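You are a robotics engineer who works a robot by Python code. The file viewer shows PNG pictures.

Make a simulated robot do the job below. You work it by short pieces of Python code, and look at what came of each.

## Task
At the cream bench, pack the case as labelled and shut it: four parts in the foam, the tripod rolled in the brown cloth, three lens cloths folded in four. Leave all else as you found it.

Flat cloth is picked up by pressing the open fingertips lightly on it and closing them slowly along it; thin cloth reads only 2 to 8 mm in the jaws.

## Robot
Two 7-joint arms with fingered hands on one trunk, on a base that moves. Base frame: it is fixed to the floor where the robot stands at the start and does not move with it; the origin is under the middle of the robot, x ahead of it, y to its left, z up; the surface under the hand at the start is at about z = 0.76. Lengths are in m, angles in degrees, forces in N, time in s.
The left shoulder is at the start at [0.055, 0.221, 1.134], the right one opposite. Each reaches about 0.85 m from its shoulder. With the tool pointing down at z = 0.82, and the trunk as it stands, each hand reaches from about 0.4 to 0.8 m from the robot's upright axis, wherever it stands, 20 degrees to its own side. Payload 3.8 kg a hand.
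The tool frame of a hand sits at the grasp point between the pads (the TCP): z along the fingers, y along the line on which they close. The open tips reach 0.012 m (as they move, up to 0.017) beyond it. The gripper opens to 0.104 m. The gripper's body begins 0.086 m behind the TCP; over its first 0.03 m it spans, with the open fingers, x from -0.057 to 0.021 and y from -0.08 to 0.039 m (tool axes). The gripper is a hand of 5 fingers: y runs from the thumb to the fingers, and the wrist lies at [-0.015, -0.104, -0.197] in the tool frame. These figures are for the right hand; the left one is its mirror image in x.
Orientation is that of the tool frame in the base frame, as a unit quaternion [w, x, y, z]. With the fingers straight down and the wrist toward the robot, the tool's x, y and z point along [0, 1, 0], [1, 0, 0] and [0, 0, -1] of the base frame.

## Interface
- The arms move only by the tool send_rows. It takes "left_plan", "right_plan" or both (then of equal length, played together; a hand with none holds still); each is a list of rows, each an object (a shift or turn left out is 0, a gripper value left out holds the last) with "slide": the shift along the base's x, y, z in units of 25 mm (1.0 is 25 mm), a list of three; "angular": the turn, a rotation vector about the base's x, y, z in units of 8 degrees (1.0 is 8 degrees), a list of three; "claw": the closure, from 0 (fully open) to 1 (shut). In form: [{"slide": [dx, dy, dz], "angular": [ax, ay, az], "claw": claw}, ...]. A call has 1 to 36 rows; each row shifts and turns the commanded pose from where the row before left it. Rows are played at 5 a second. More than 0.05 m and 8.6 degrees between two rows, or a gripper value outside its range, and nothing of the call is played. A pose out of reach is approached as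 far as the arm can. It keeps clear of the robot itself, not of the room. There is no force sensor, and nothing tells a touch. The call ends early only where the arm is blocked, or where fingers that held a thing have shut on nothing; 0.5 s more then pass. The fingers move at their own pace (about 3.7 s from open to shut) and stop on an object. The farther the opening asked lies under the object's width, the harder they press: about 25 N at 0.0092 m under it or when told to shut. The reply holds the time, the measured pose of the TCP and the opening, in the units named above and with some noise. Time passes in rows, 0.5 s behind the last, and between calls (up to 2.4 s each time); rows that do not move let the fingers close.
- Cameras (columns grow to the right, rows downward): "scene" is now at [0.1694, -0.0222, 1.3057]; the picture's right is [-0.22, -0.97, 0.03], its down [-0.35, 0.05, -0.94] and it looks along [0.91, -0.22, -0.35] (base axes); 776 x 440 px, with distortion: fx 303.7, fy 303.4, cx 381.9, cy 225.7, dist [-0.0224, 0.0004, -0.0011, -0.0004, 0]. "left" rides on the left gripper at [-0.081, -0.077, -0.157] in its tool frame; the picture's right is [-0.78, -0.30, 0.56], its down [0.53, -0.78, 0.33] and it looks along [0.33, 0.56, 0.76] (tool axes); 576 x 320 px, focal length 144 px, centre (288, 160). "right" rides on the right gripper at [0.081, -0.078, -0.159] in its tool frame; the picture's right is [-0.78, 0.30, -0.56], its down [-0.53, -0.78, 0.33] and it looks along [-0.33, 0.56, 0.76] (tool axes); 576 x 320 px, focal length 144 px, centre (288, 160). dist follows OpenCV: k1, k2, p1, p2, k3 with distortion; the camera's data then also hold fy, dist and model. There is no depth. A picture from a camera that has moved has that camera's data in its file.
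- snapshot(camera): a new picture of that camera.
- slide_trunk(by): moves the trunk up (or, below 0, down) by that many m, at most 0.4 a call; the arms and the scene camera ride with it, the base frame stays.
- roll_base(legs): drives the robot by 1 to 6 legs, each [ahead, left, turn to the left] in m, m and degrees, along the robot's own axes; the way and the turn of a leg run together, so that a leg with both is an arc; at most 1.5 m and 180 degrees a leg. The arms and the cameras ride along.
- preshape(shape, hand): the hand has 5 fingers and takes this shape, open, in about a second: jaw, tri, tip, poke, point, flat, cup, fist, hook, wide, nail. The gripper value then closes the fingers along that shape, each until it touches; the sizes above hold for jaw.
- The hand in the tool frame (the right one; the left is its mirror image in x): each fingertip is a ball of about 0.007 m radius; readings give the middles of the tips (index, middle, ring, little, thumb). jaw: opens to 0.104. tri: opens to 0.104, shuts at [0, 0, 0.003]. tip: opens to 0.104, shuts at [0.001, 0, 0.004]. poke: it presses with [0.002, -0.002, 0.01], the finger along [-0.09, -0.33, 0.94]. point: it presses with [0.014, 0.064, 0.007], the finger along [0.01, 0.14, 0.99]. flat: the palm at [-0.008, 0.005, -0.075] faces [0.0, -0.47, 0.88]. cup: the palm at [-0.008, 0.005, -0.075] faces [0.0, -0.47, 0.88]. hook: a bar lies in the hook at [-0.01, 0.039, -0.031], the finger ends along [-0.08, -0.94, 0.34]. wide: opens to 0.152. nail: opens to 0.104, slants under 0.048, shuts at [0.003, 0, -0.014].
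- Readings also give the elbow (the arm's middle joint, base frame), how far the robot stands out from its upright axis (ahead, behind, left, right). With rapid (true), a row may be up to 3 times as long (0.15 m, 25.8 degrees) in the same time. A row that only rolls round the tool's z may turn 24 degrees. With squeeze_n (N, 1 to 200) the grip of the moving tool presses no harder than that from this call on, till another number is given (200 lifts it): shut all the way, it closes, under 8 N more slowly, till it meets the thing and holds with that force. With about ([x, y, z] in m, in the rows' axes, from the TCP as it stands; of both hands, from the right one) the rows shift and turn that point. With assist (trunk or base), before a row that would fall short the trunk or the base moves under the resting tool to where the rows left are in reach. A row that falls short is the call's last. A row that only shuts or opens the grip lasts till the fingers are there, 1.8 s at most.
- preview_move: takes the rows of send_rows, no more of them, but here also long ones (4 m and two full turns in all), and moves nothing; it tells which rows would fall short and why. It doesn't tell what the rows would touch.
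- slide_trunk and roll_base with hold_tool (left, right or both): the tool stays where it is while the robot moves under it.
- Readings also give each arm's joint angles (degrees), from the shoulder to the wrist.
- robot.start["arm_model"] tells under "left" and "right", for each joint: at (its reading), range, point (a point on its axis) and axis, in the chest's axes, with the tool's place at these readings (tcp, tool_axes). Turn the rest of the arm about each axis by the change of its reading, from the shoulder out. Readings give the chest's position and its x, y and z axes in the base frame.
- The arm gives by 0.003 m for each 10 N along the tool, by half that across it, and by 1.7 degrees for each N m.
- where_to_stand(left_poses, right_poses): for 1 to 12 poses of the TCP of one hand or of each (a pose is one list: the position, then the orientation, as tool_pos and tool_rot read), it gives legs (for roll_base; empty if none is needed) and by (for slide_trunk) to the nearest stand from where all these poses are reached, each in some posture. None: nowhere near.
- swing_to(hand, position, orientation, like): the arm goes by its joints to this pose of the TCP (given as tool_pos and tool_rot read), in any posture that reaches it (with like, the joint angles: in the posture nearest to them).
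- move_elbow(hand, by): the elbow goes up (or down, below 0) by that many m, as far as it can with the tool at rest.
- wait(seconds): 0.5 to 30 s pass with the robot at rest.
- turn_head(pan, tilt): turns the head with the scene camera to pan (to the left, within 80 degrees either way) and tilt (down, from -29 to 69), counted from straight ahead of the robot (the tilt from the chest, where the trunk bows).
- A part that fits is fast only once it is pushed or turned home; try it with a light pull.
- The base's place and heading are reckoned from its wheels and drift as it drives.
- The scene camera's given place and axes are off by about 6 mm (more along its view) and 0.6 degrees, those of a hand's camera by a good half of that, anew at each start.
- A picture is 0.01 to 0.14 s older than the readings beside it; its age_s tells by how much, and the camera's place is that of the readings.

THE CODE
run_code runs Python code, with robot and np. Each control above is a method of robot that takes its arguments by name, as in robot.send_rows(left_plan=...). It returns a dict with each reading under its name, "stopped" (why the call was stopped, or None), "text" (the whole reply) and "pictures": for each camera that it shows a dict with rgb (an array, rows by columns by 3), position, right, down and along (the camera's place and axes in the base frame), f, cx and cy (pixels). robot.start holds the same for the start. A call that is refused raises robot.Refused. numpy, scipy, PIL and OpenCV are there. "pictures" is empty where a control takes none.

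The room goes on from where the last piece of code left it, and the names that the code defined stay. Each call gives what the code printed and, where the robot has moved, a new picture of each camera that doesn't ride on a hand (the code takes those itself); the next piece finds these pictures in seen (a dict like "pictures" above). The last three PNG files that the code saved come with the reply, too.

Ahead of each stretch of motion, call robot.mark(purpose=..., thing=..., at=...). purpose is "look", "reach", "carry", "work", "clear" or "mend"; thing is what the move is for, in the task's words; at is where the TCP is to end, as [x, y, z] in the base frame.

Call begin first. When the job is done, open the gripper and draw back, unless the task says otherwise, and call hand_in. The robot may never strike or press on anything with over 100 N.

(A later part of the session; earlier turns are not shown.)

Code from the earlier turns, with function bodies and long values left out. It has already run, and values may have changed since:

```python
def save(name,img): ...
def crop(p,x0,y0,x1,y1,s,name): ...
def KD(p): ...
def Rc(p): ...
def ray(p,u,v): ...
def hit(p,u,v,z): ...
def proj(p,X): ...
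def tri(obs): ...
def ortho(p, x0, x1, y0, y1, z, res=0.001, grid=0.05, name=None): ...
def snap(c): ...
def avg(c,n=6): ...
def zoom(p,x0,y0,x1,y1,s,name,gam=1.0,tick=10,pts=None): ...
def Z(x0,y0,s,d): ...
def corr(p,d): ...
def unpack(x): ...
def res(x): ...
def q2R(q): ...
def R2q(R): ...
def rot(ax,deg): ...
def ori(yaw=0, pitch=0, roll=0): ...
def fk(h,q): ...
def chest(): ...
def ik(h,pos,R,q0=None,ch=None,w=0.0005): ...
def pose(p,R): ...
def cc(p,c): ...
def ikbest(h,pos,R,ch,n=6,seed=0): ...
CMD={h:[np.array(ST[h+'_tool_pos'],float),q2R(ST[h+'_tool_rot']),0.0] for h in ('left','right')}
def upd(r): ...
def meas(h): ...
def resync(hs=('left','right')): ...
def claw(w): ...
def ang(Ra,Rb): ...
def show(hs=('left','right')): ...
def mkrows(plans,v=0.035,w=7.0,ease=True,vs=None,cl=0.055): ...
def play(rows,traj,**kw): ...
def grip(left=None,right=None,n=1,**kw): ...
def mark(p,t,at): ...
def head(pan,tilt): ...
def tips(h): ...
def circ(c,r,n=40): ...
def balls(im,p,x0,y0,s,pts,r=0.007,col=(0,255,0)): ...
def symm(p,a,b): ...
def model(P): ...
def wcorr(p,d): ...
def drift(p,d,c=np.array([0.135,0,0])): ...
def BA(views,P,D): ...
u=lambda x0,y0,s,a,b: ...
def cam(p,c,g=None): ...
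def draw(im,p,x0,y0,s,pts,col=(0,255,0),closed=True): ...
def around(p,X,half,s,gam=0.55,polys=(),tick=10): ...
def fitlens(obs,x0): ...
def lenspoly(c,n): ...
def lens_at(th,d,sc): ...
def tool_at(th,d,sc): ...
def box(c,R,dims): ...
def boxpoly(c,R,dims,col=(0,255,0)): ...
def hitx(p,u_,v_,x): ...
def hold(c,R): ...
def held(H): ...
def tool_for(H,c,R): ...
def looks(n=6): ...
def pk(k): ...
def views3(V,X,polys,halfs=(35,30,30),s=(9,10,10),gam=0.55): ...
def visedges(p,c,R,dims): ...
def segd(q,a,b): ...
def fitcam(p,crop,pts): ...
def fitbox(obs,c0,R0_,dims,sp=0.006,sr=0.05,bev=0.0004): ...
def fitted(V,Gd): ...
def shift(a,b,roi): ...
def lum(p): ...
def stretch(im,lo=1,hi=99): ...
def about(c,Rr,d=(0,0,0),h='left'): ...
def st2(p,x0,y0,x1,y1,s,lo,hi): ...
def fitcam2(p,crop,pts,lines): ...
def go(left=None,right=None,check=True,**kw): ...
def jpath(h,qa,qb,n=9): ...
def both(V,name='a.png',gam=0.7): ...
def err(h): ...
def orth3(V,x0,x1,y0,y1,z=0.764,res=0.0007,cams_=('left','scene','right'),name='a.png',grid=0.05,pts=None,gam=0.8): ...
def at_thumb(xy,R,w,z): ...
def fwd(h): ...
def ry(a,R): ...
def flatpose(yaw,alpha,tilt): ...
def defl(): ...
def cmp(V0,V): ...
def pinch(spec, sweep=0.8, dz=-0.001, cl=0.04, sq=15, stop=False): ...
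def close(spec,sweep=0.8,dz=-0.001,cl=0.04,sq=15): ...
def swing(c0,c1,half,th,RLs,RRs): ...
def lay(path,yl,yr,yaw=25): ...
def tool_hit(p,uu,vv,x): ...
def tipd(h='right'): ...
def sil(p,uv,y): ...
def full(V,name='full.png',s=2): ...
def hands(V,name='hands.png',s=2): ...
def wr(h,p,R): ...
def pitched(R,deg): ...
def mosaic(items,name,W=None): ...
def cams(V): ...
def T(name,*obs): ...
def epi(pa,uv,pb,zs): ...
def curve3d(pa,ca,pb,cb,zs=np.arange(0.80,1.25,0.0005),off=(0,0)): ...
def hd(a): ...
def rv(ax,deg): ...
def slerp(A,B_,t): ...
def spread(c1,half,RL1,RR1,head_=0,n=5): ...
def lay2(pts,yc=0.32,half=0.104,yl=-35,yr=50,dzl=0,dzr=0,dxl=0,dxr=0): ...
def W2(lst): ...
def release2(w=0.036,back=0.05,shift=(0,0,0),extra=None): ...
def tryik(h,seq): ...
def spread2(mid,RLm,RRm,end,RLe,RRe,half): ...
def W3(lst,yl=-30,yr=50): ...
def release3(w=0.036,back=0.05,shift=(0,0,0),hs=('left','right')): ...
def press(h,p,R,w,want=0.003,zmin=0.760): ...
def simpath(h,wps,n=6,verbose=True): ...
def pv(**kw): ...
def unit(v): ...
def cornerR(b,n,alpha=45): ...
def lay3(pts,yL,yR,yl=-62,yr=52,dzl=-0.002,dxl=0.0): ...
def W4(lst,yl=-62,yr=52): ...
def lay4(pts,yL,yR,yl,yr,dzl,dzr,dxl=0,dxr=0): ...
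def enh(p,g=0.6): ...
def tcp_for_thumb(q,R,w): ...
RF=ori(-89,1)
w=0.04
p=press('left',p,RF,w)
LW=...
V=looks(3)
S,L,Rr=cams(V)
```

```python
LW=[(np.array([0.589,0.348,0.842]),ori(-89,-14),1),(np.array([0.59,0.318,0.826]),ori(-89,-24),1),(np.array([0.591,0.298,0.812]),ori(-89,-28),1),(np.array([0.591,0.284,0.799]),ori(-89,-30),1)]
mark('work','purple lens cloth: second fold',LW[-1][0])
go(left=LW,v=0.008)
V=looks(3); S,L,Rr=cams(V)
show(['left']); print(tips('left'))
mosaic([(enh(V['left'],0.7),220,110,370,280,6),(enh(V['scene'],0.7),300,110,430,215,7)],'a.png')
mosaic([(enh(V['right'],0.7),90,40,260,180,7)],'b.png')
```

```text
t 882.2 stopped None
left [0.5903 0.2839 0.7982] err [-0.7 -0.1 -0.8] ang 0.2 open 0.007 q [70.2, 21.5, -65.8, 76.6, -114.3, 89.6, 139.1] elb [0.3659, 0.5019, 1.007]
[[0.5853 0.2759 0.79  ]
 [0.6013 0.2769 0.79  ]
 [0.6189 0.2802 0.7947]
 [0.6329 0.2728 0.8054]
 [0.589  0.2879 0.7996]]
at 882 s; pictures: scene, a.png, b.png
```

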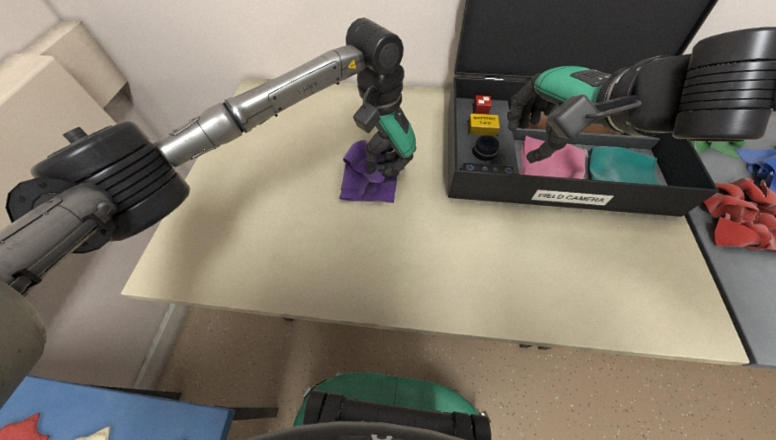

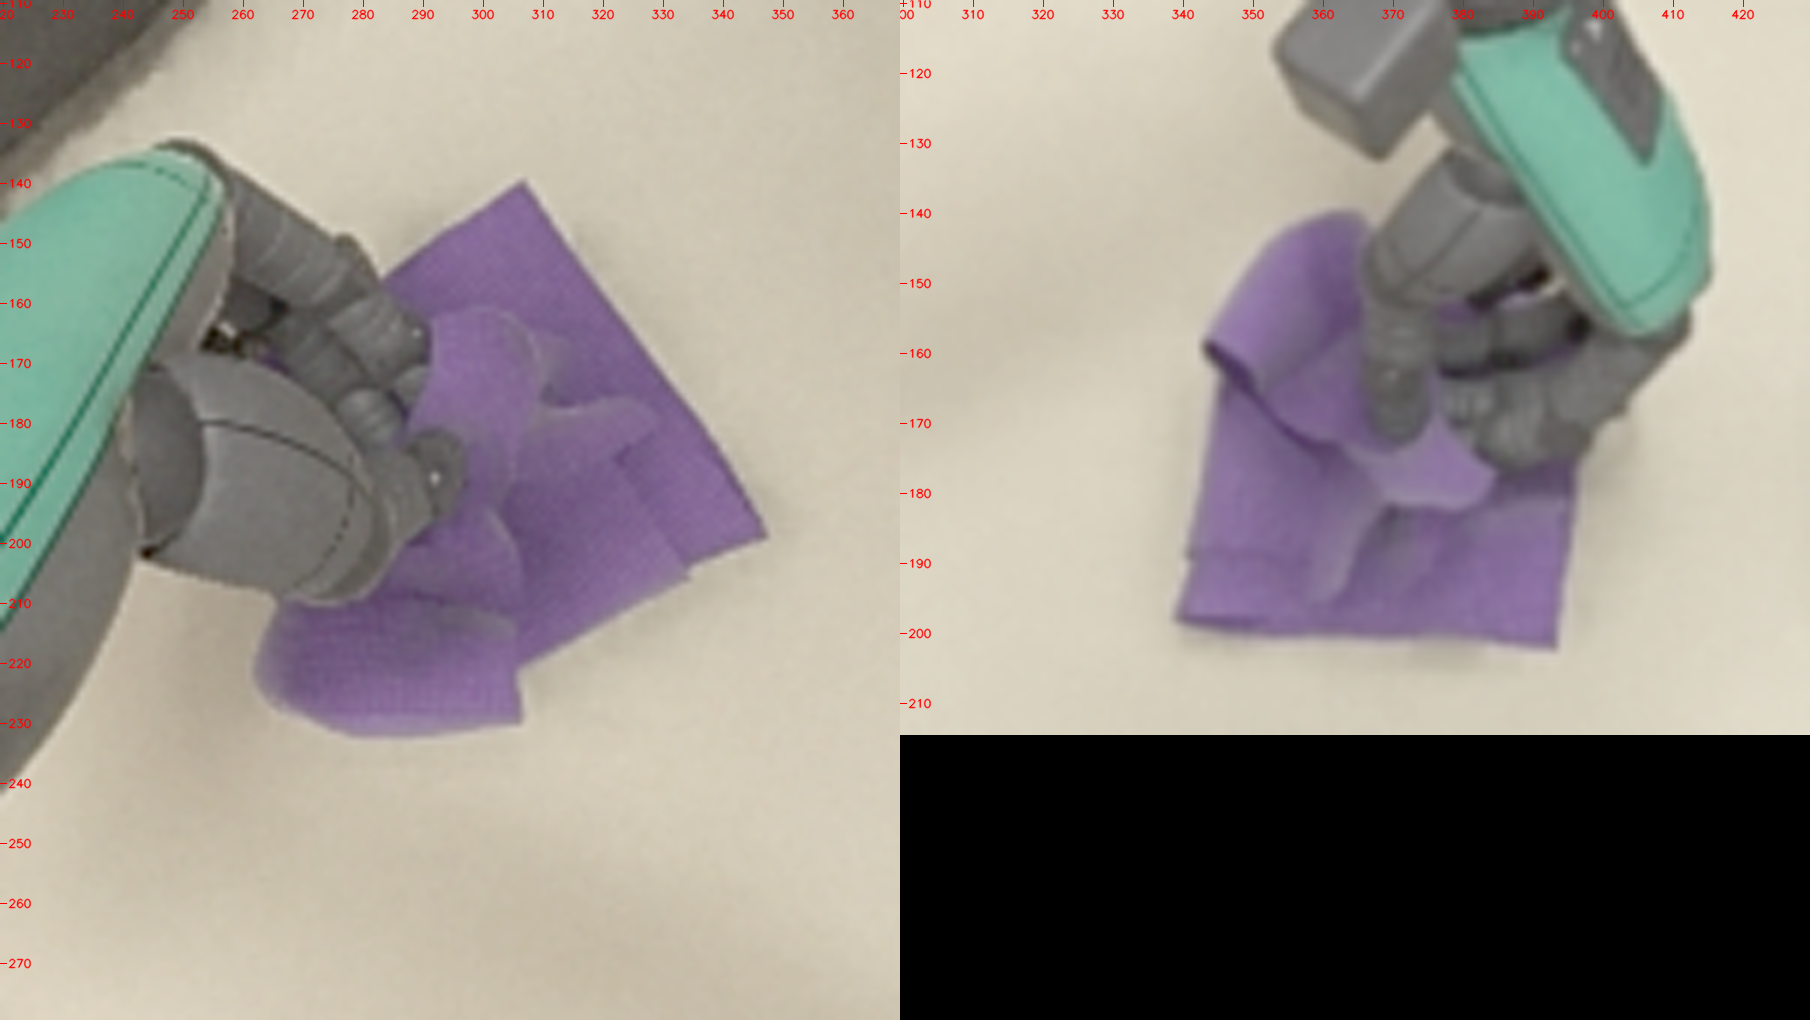

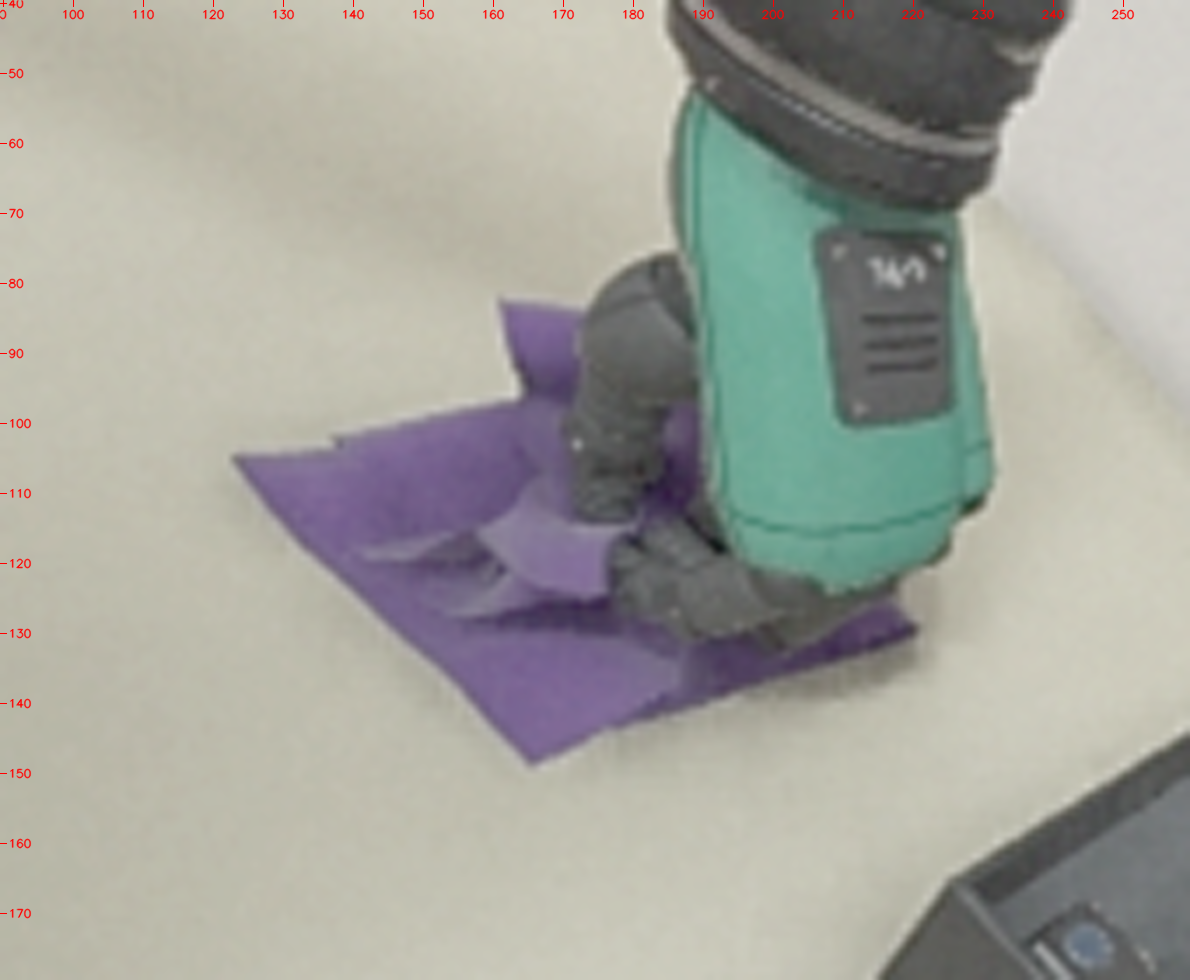

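```python
print(hit(S,339,198,0.772),hit(S,340.5,189,0.772),hit(S,345,165,0.772))
Rr_=ori(-89,-30)
LW=[(np.array([0.591,0.272,0.805]),Rr_,claw(0.022)),(np.array([0.591,0.258,0.811]),Rr_,claw(0.04)),(np.array([0.588,0.256,0.855]),ori(-89,-24),claw(0.04))]
mark('clear','purple lens cloth',LW[-1][0])
go(left=LW,v=0.01,cl=0.08)
V=looks(3); S,L,Rr=cams(V)
show(['left']); print(tips('left'))
mosaic([(enh(V['left'],0.7),220,150,370,290,6),(enh(V['scene'],0.7),300,110,430,215,7)],'a.png')
mosaic([(enh(V['right'],0.7),90,40,260,180,7)],'b.png')
```

```text
[0.5364 0.3448 0.772 ] [0.5579 0.3463 0.772 ] [0.6196 0.3498 0.772 ]
t 885.1 stopped None
left [0.5874 0.2561 0.8548] err [-0.6  0.1 -0.2] ang 0.4 open 0.0382 q [72.8, 20.8, -61.4, 79.9, -109.6, 92.6, 141.5] elb [0.373, 0.5001, 1.0209]
[[0.5814 0.2332 0.84  ]
 [0.5983 0.2323 0.8407]
 [0.6162 0.2312 0.8428]
 [0.6312 0.2253 0.8537]
 [0.5868 0.2822 0.864 ]]
at 885 s; pictures: scene, a.png, b.png
```

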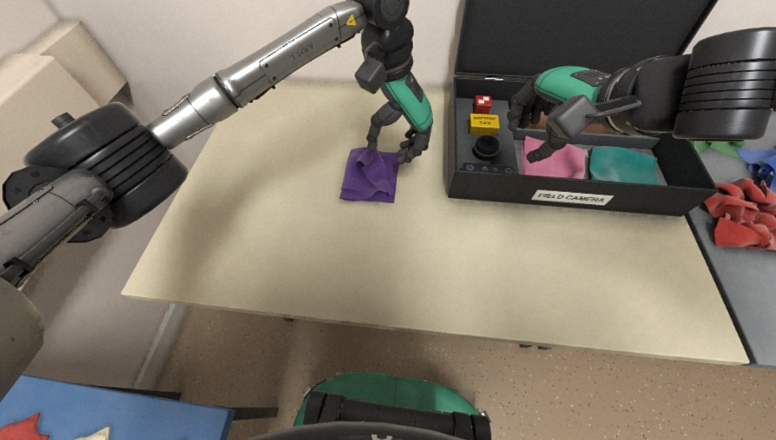

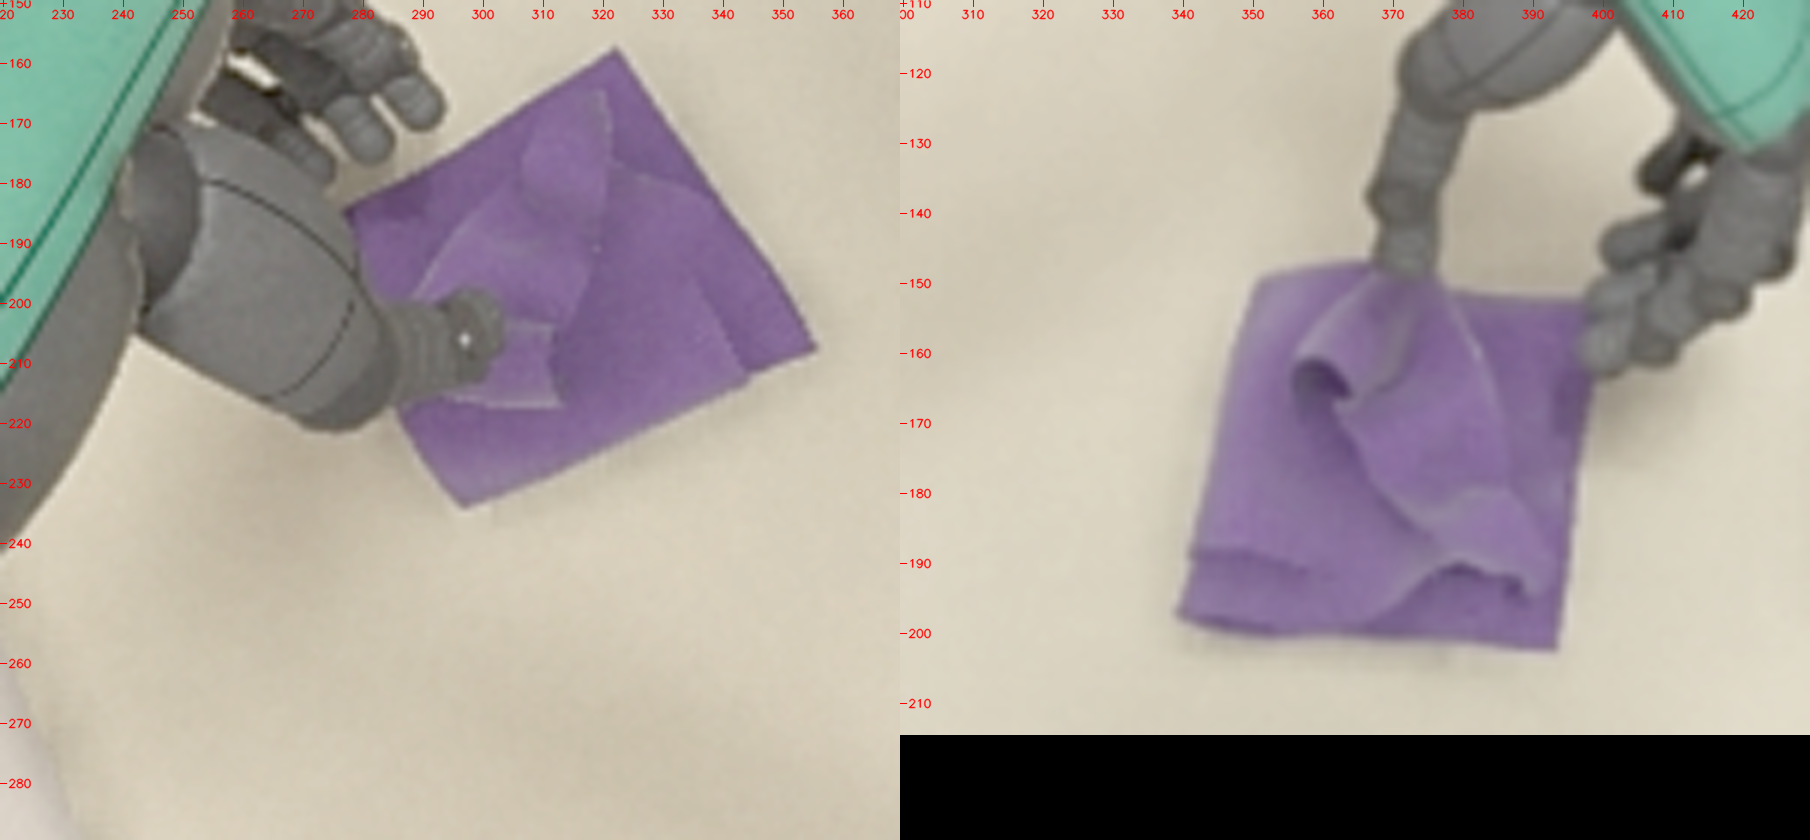

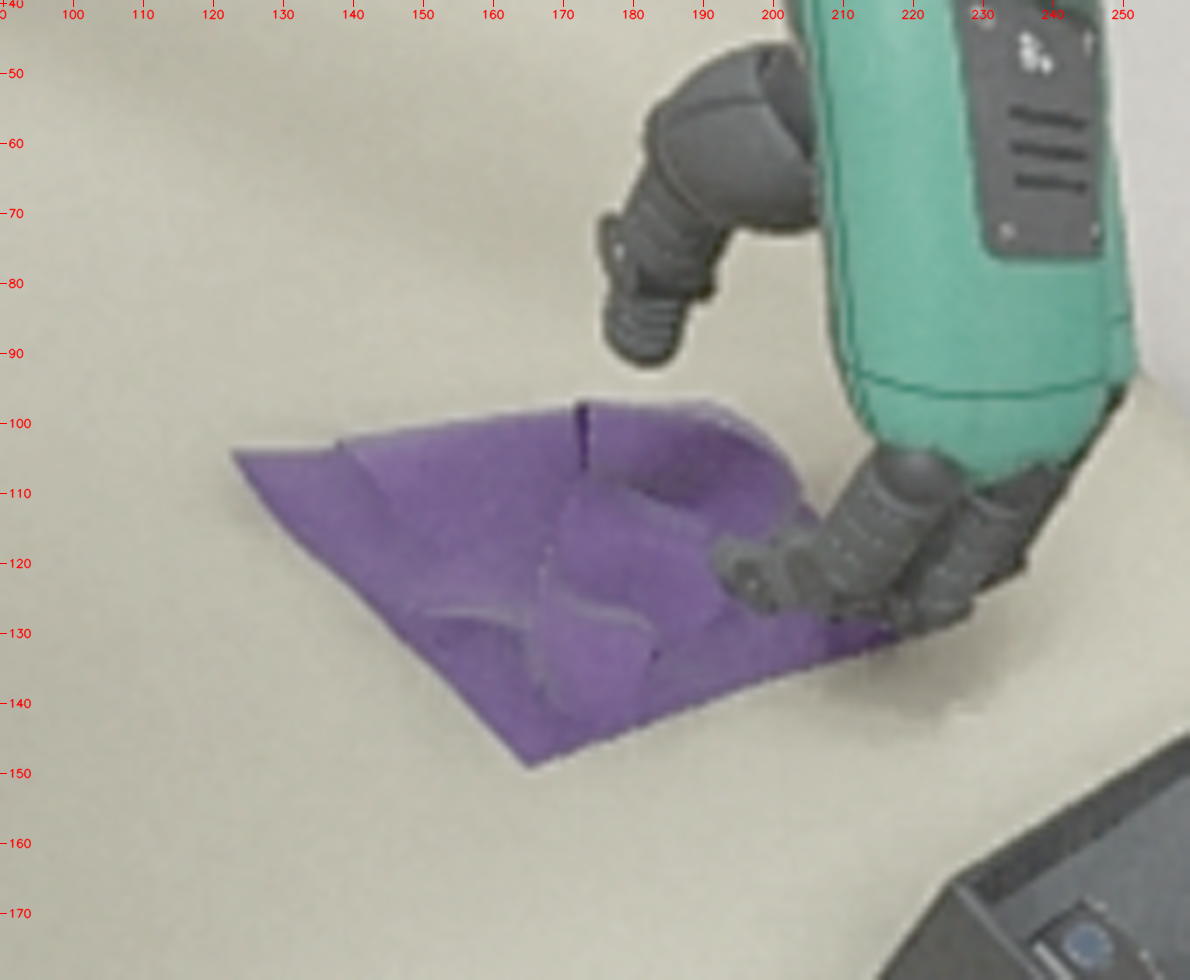

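```python
T('flapcorner',(S,356.5,161),(L,313,217),(Rr,173,97))
T('flapedge',(S,362,168),(L,311.5,205),(Rr,173,107))
T('frontcorner',(S,390,194),(L,319,164),(Rr,169,142))
T('fold_front',(S,338.7,197),(L,355.5,207.5),(Rr,122.5,104.5))
T('fold_mid',(S,340.7,188.5),(L,344.5,213),(Rr,138,102.5))
T('fold_back',(S,350.5,150),(L,297,234))
for uv in [(362,168),(366,176),(372,184),(376,187)]: print(uv,hit(S,*uv,0.785))
```

```text
flapcorner [0.6009 0.3192 0.8073] [[-0.0, -0.1], [1.7, -0.2], [1.7, -0.0]]
flapedge [0.5957 0.3062 0.795 ] [[1.3, -0.0], [3.4, 0.8], [2.7, -0.1]]
frontcorner [0.553  0.2485 0.7758] [[0.5, 0.6], [1.8, -0.1], [2.3, -0.8]]
fold_front [0.5385 0.3442 0.7711] [[0.8, 0.4], [3.0, 0.7], [3.4, 0.1]]
fold_mid [0.5599 0.3451 0.7708] [[0.6, 0.1], [2.5, 0.7], [2.5, 0.3]]
fold_back [0.6732 0.3484 0.7606] [[0.6, 0.2], [0.2, 0.7]]
(362, 168) [0.6042 0.3109 0.785 ]
(366, 176) [0.5849 0.2998 0.785 ]
(372, 184) [0.5668 0.2853 0.785 ]
(376, 187) [0.5606 0.2768 0.785 ]
at 885 s; pictures: none, as the robot has not moved
```

```python
RT=ori(90,-2); w=0.04
pA=at_thumb([0.579,0.313],RT,w,0.80)
print(pA)
LW=[(np.array([0.575,0.37,0.895]),ori(-78,-4),claw(w)),(np.array([0.545,0.49,0.915]),ori(-55,10),claw(w)),(np.array([0.52,0.545,0.915]),ori(-35,14),claw(w))]
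RW=[(np.array([0.562,0.14,0.915]),ori(48,8),claw(w)),(np.array([0.572,0.27,0.875]),ori(78,2),claw(w)),(np.array([pA[0],pA[1],0.825]),RT,claw(w))]
print(pv(left=LW,right=RW))
print(simpath('right',[(p,R) for p,R,c in RW]+[(at_thumb([0.579,0.313],RT,w,0.77),RT)]))
```

```text
[0.579 0.34  0.8  ]
every row is in reach
left 
[0.562 0.14  0.915] [ 141.   36. -145.  117.   78.  -12.   40.] 0.0002 elb [ 0.31 -0.18  1.28]
[0.572 0.27  0.875] [ 109.   22. -113.   88.  117.  -34.  -26.] 0.0002 elb [ 0.39 -0.11  1.17]
[0.579 0.34  0.825] [  98.    4. -108.   64.  121.  -45.  -44.] 0.0 elb [ 0.41 -0.01  1.12]
[0.579 0.34  0.77 ] [  91.    2. -109.   58.  121.  -42.  -48.] 0.0 elb [ 0.4  -0.    1.08]
None
at 885 s; pictures: scene
```

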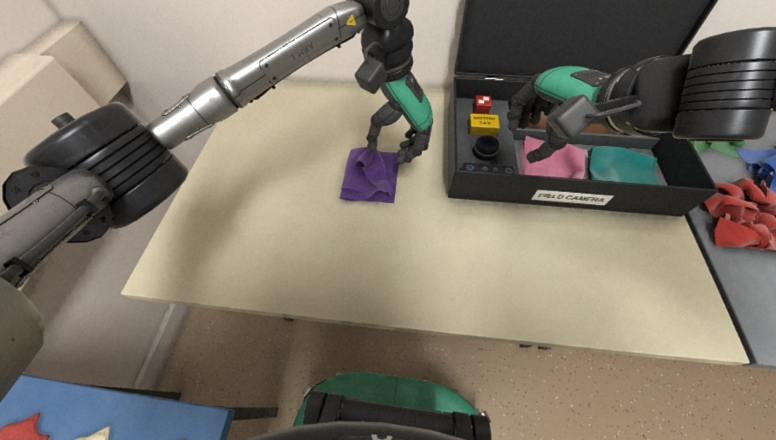

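```python
LW=[(np.array([0.572,0.37,0.895]),ori(-76,-4),claw(w)),(np.array([0.535,0.47,0.915]),ori(-50,10),claw(w)),(np.array([0.505,0.51,0.915]),ori(-28,14),claw(w))]
mark('reach','purple lens cloth',RW[-1][0])
go(left=LW,right=RW,v=0.025,w=7)
V=looks(3); S,L,Rr=cams(V)
show(['left','right']); print(tips('right'))
mosaic([(enh(V['right'],0.7),210,150,360,290,6),(enh(V['scene'],0.7),300,110,430,215,7)],'a.png')
mosaic([(enh(V['left'],0.7),300,60,480,220,6)],'b.png')
```

```text
t 888.6 stopped None
left [0.5038 0.5096 0.9147] err [-1.2 -0.4 -0.3] ang 0.3 open 0.0382 q [18.7, 118.0, -33.3, 129.3, -59.6, 5.6, 157.9] elb [0.117, 0.685, 1.258]
right [0.5788 0.3398 0.8265] err [-0.2 -0.2  1.5] ang 0.5 open 0.0398 q [96.9, 4.2, -106.3, 64.2, 118.7, -45.9, -42.5] elb [0.4081, -0.0149, 1.1141]
[[0.5731 0.3655 0.8215]
 [0.5894 0.3667 0.8215]
 [0.6068 0.3664 0.8253]
 [0.6219 0.369  0.8374]
 [0.5793 0.3119 0.8247]]
at 889 s; pictures: scene, a.png, b.png
```

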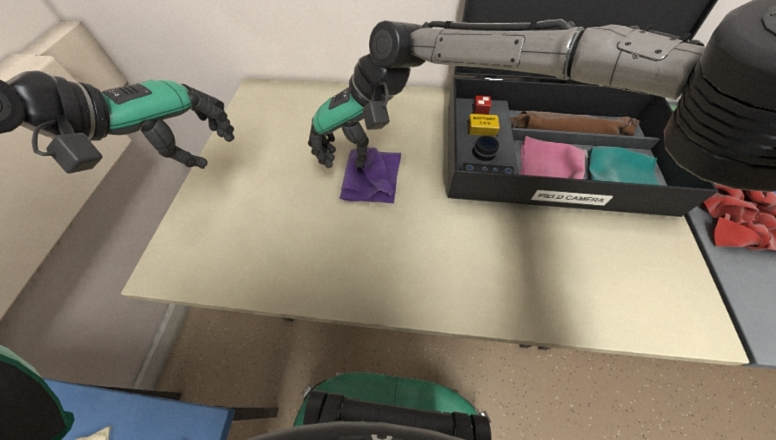

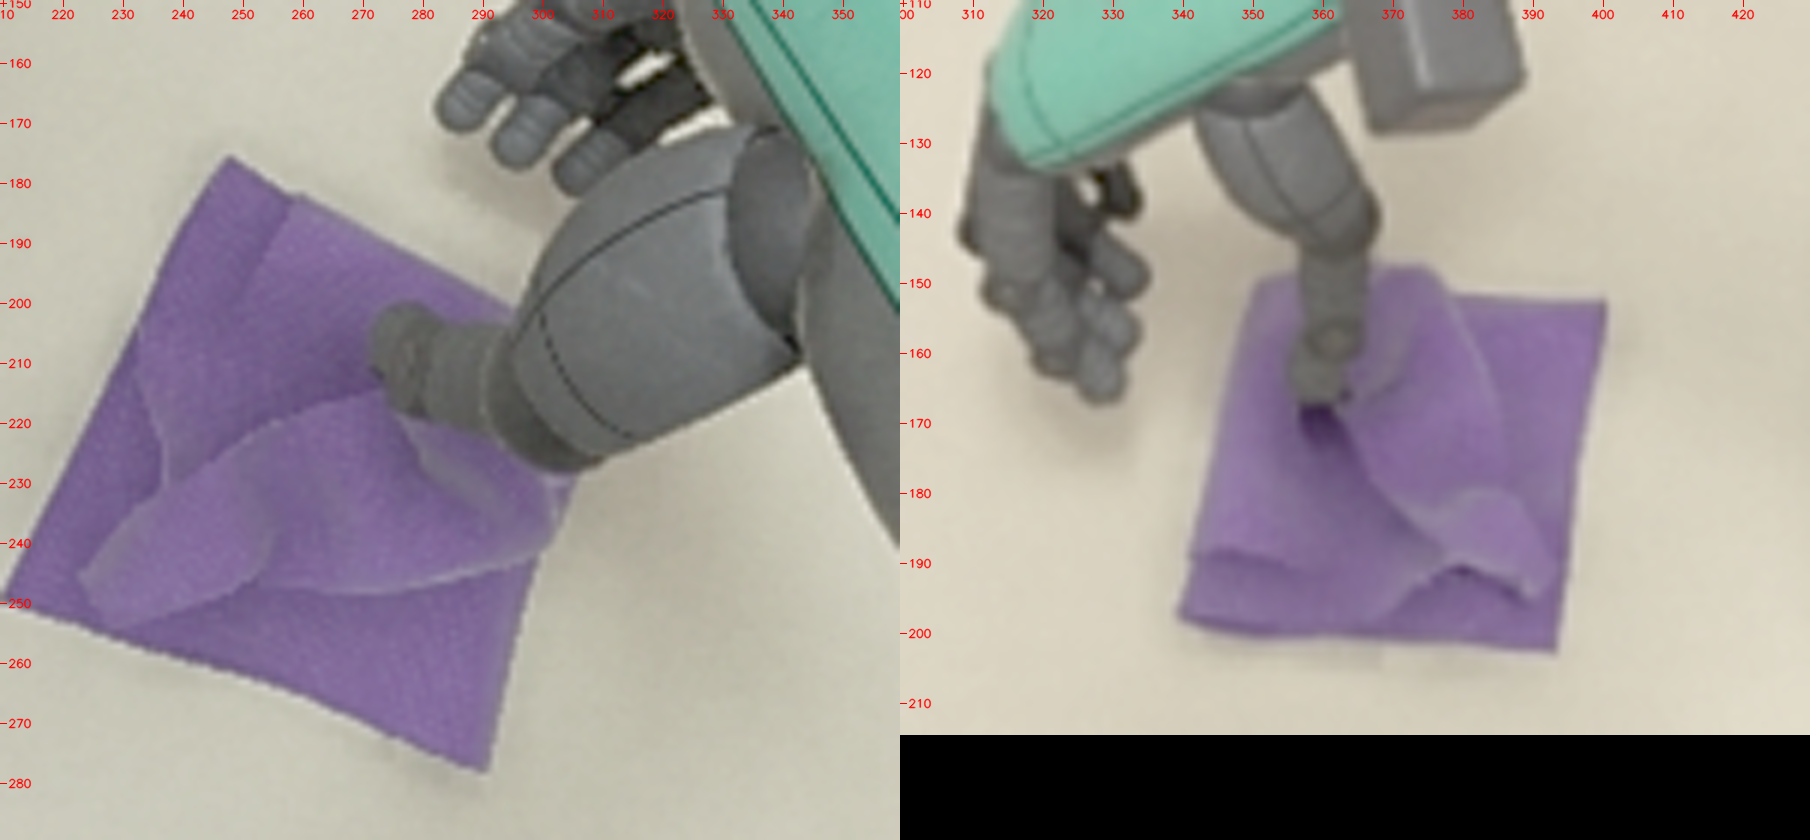

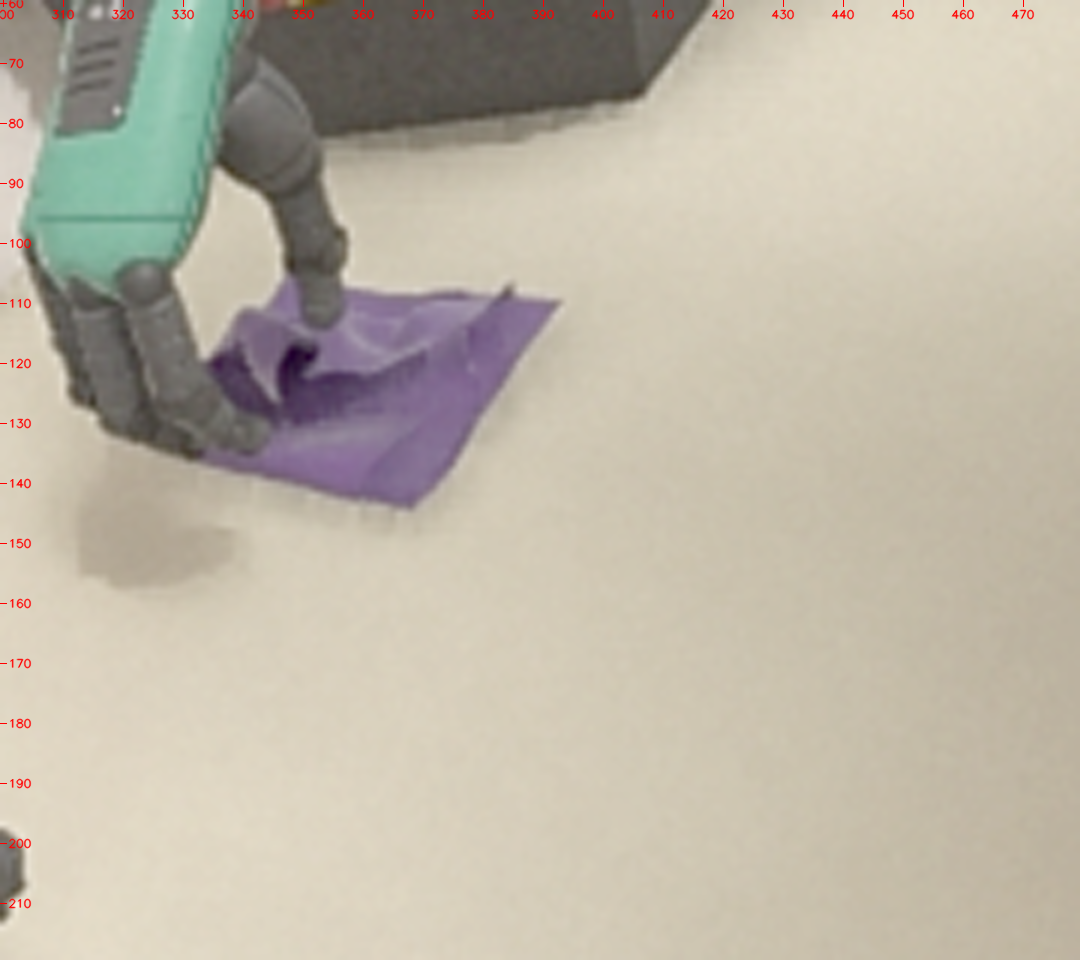

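```python
p=at_thumb([0.578,0.315],RT,w,0.772)
mark('reach','purple lens cloth',p)
p=press('right',p,RT,w)
close({'right':(CMD['right'][0].copy(),RT,w)},sweep=-0.9,dz=0)
V=looks(3); S,L,Rr=cams(V)
print(tips('right'))
mosaic([(enh(V['right'],0.7),210,140,360,280,6),(enh(V['scene'],0.7),300,110,430,215,7)],'a.png')
mosaic([(enh(V['left'],0.7),300,80,420,180,8)],'b.png')
```

```text
z 0.772 err 1.3
z 0.7703 err 1.8
z 0.7691 err 1.3
t 894.6 stopped None
right [0.5779 0.3236 0.7702] err [-0.1 -0.4  2.8] ang 0.4 open 0.009 q [90.3, 5.2, -106.9, 62.0, 116.5, -42.9, -46.8] elb [0.404, -0.02, 1.081]
[[0.5721 0.3336 0.7665]
 [0.588  0.3341 0.7672]
 [0.6059 0.3306 0.7701]
 [0.6196 0.3334 0.7823]
 [0.5756 0.321  0.7706]]
at 895 s; pictures: scene, a.png, b.png
```

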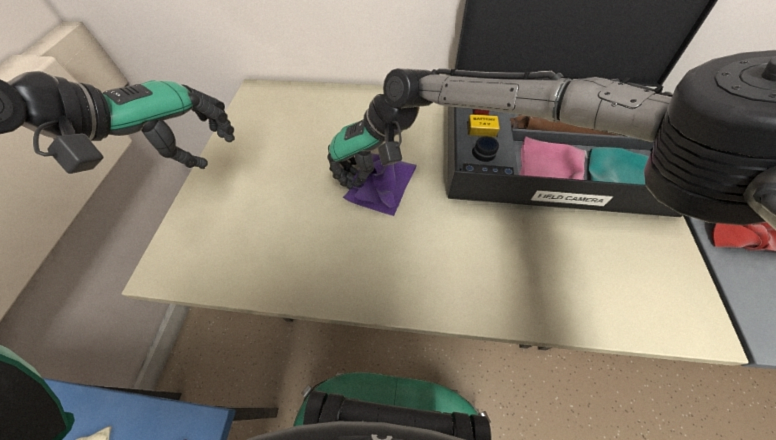

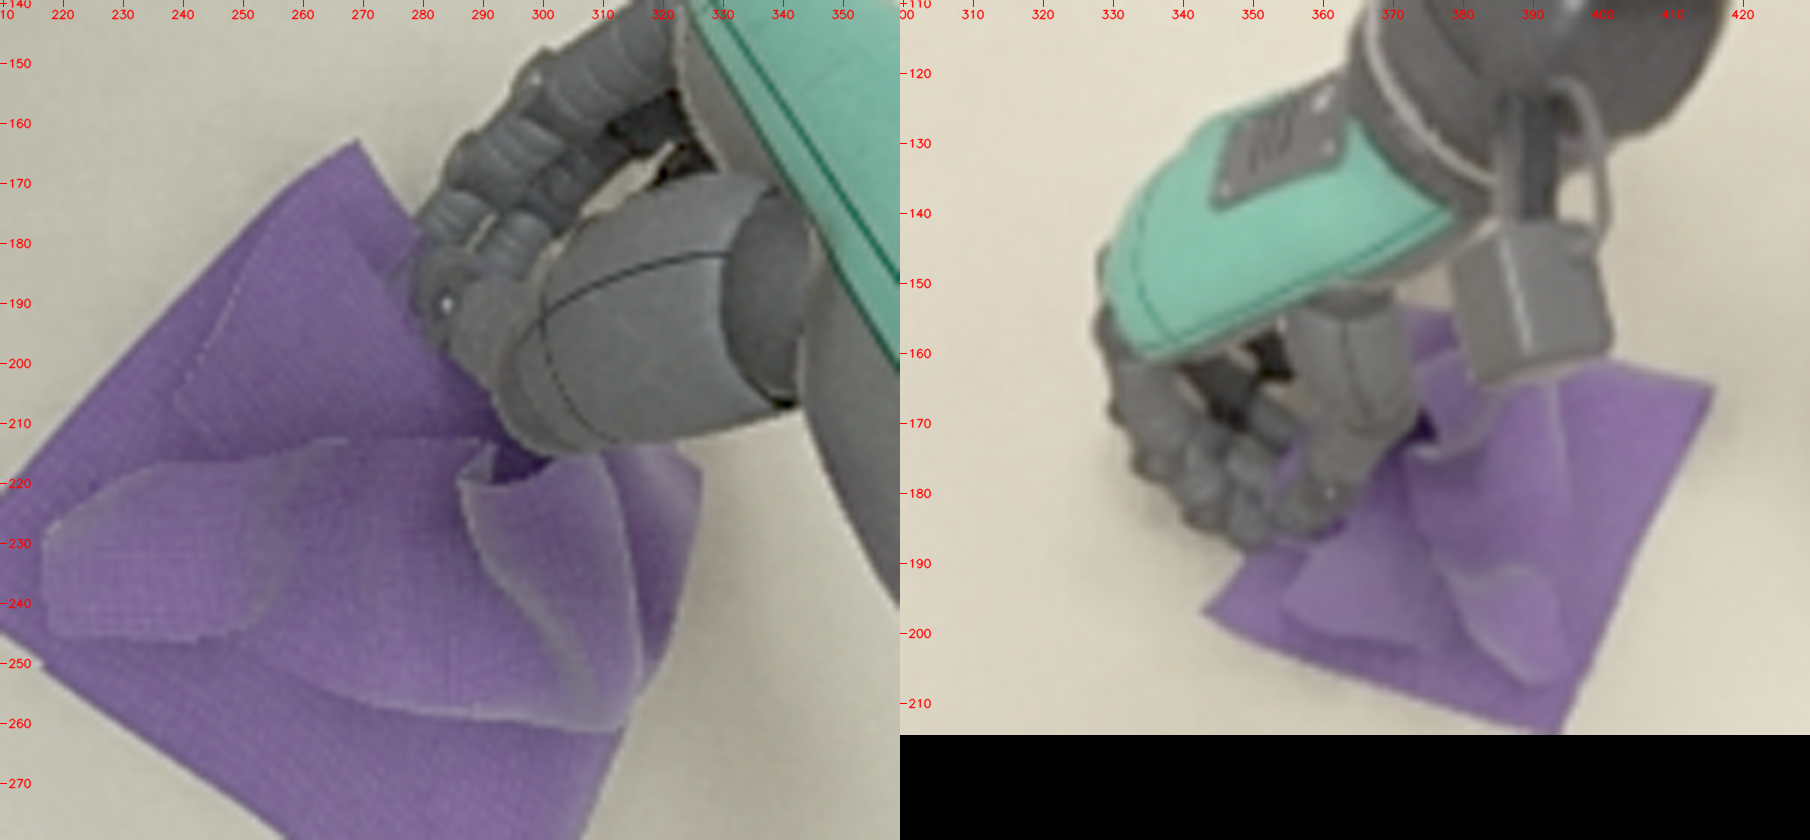

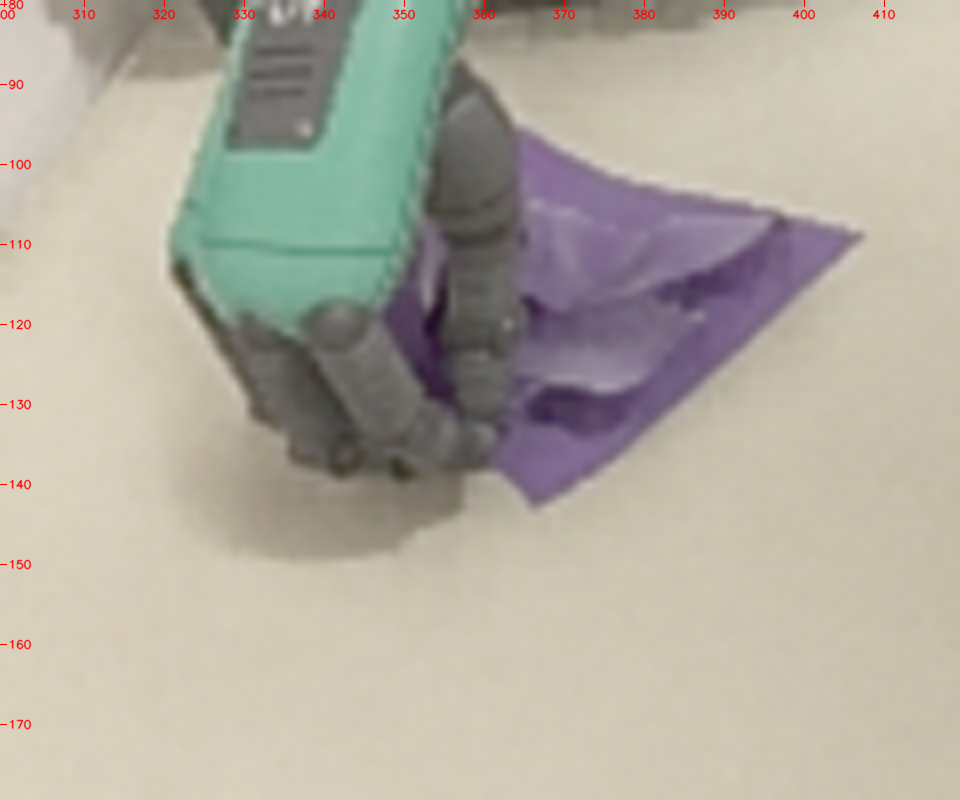

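```python
RW=[(np.array([0.578,0.320,0.785]),RT,1),(np.array([0.576,0.308,0.815]),RT,1)]
mark('carry','purple lens cloth',RW[-1][0])
go(right=RW,v=0.008)
V=looks(3); S,L,Rr=cams(V)
show(['right'])
mosaic([(enh(V['right'],0.7),200,140,360,290,6),(enh(V['scene'],0.7),310,120,440,225,7)],'a.png')
mosaic([(enh(V['left'],0.7),310,70,430,170,9)],'b.png')
```

```text
t 896.7 stopped None
right [0.5764 0.3072 0.8167] err [ 0.4 -0.8  1.7] ang 0.4 open 0.007 q [96.4, 10.3, -106.7, 70.1, 117.2, -44.6, -43.0] elb [0.4071, -0.0461, 1.1121]
at 897 s; pictures: scene, a.png, b.png
```

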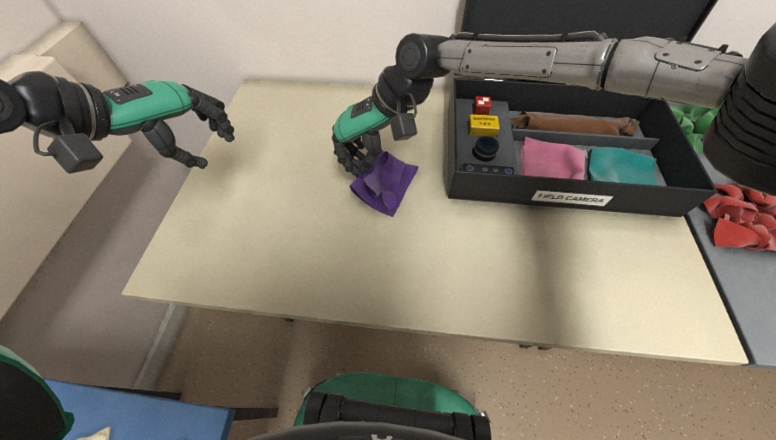

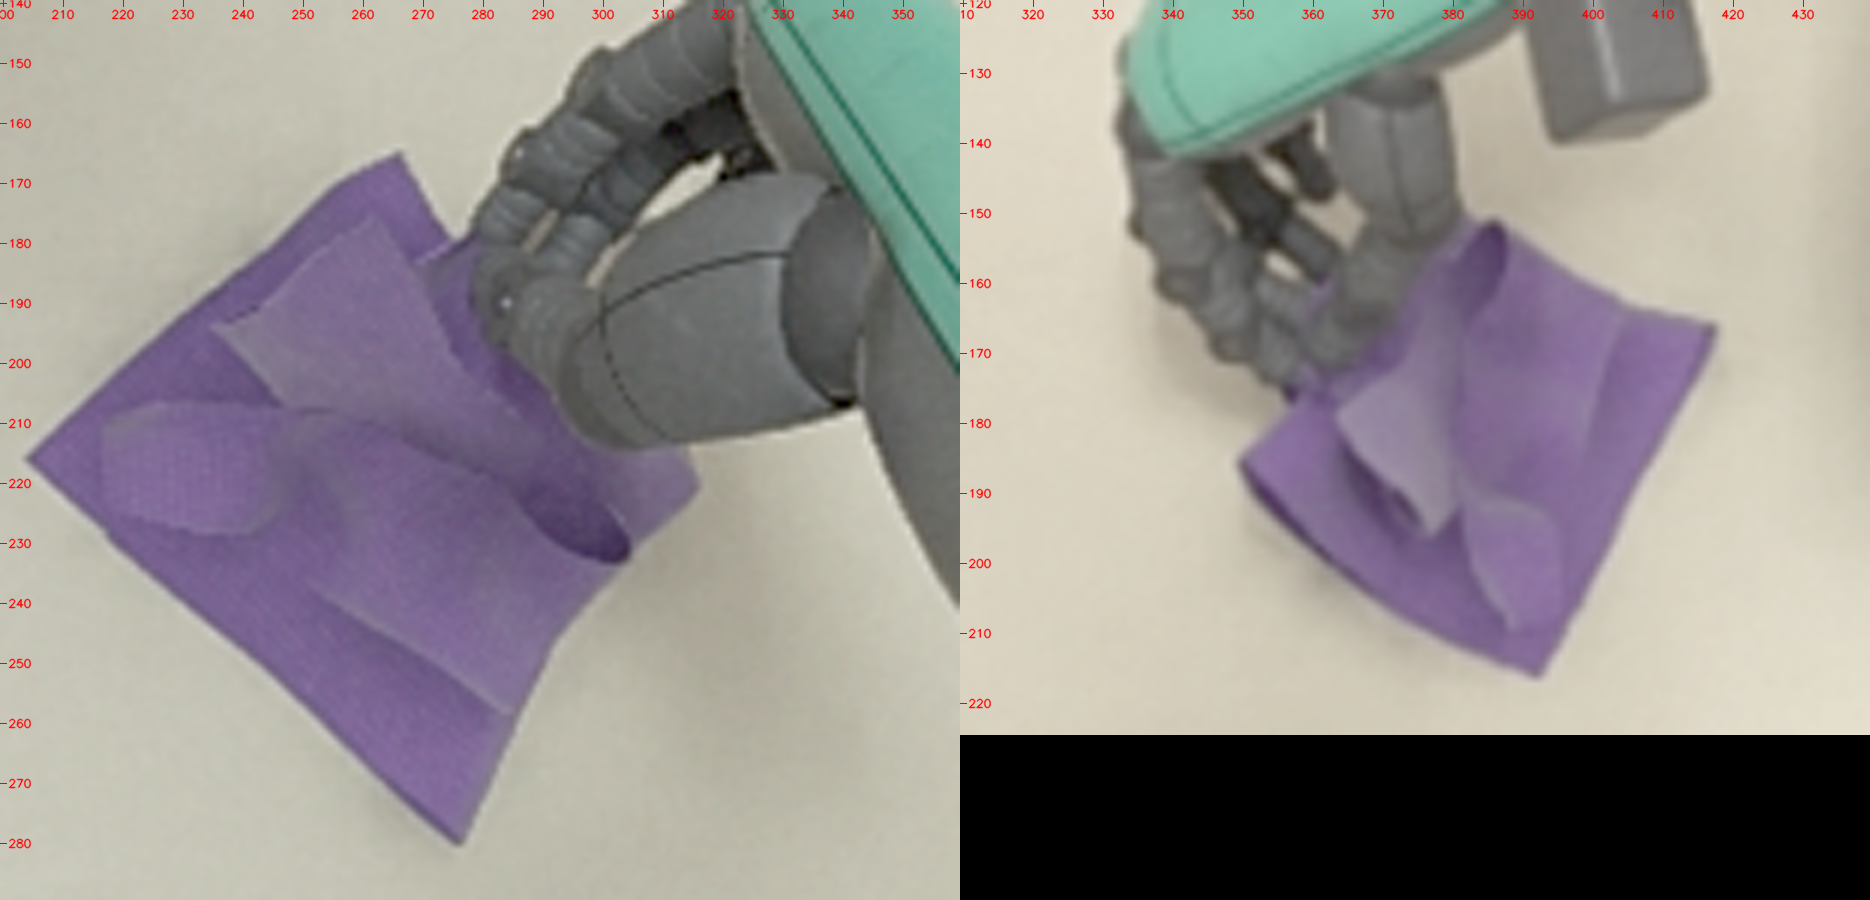

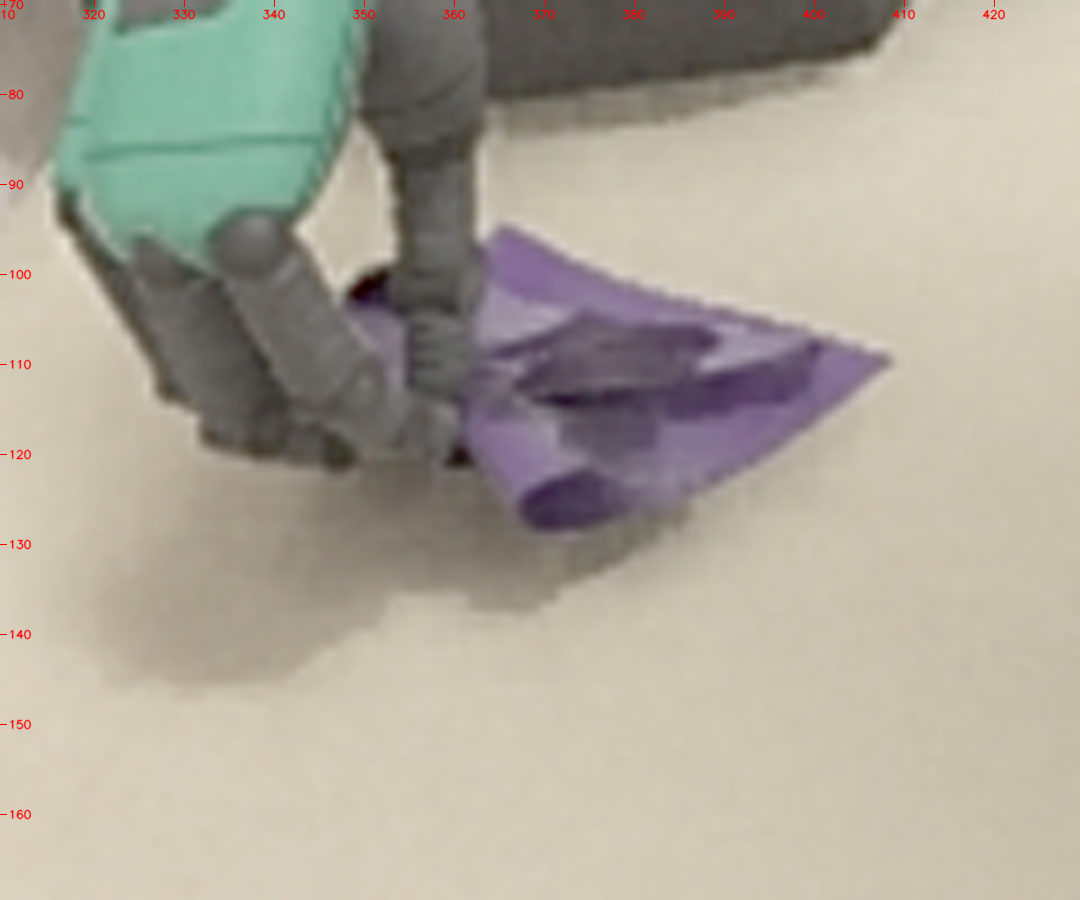

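```python
RW=[(np.array([0.57,0.275,0.86]),RT,1),(np.array([0.555,0.235,0.915]),ori(62,14),1)]
mark('carry','purple lens cloth',RW[-1][0])
go(right=RW,v=0.012)
V=looks(3); S,L,Rr=cams(V)
show(['right'])
mosaic([(enh(V['right'],0.7),200,140,360,290,6),(enh(V['scene'],0.7),340,100,470,225,7)],'a.png')
mosaic([(enh(V['left'],0.7),330,20,460,130,9)],'b.png')
```

```text
t 899.8 stopped None
right [0.5551 0.2346 0.9173] err [ 0.1 -0.4  2.3] ang 0.4 open 0.0066 q [122.0, 34.7, -124.4, 110.0, 86.2, -14.8, 18.4] elb [0.3559, -0.1681, 1.2189]
at 900 s; pictures: scene, a.png, b.png
```

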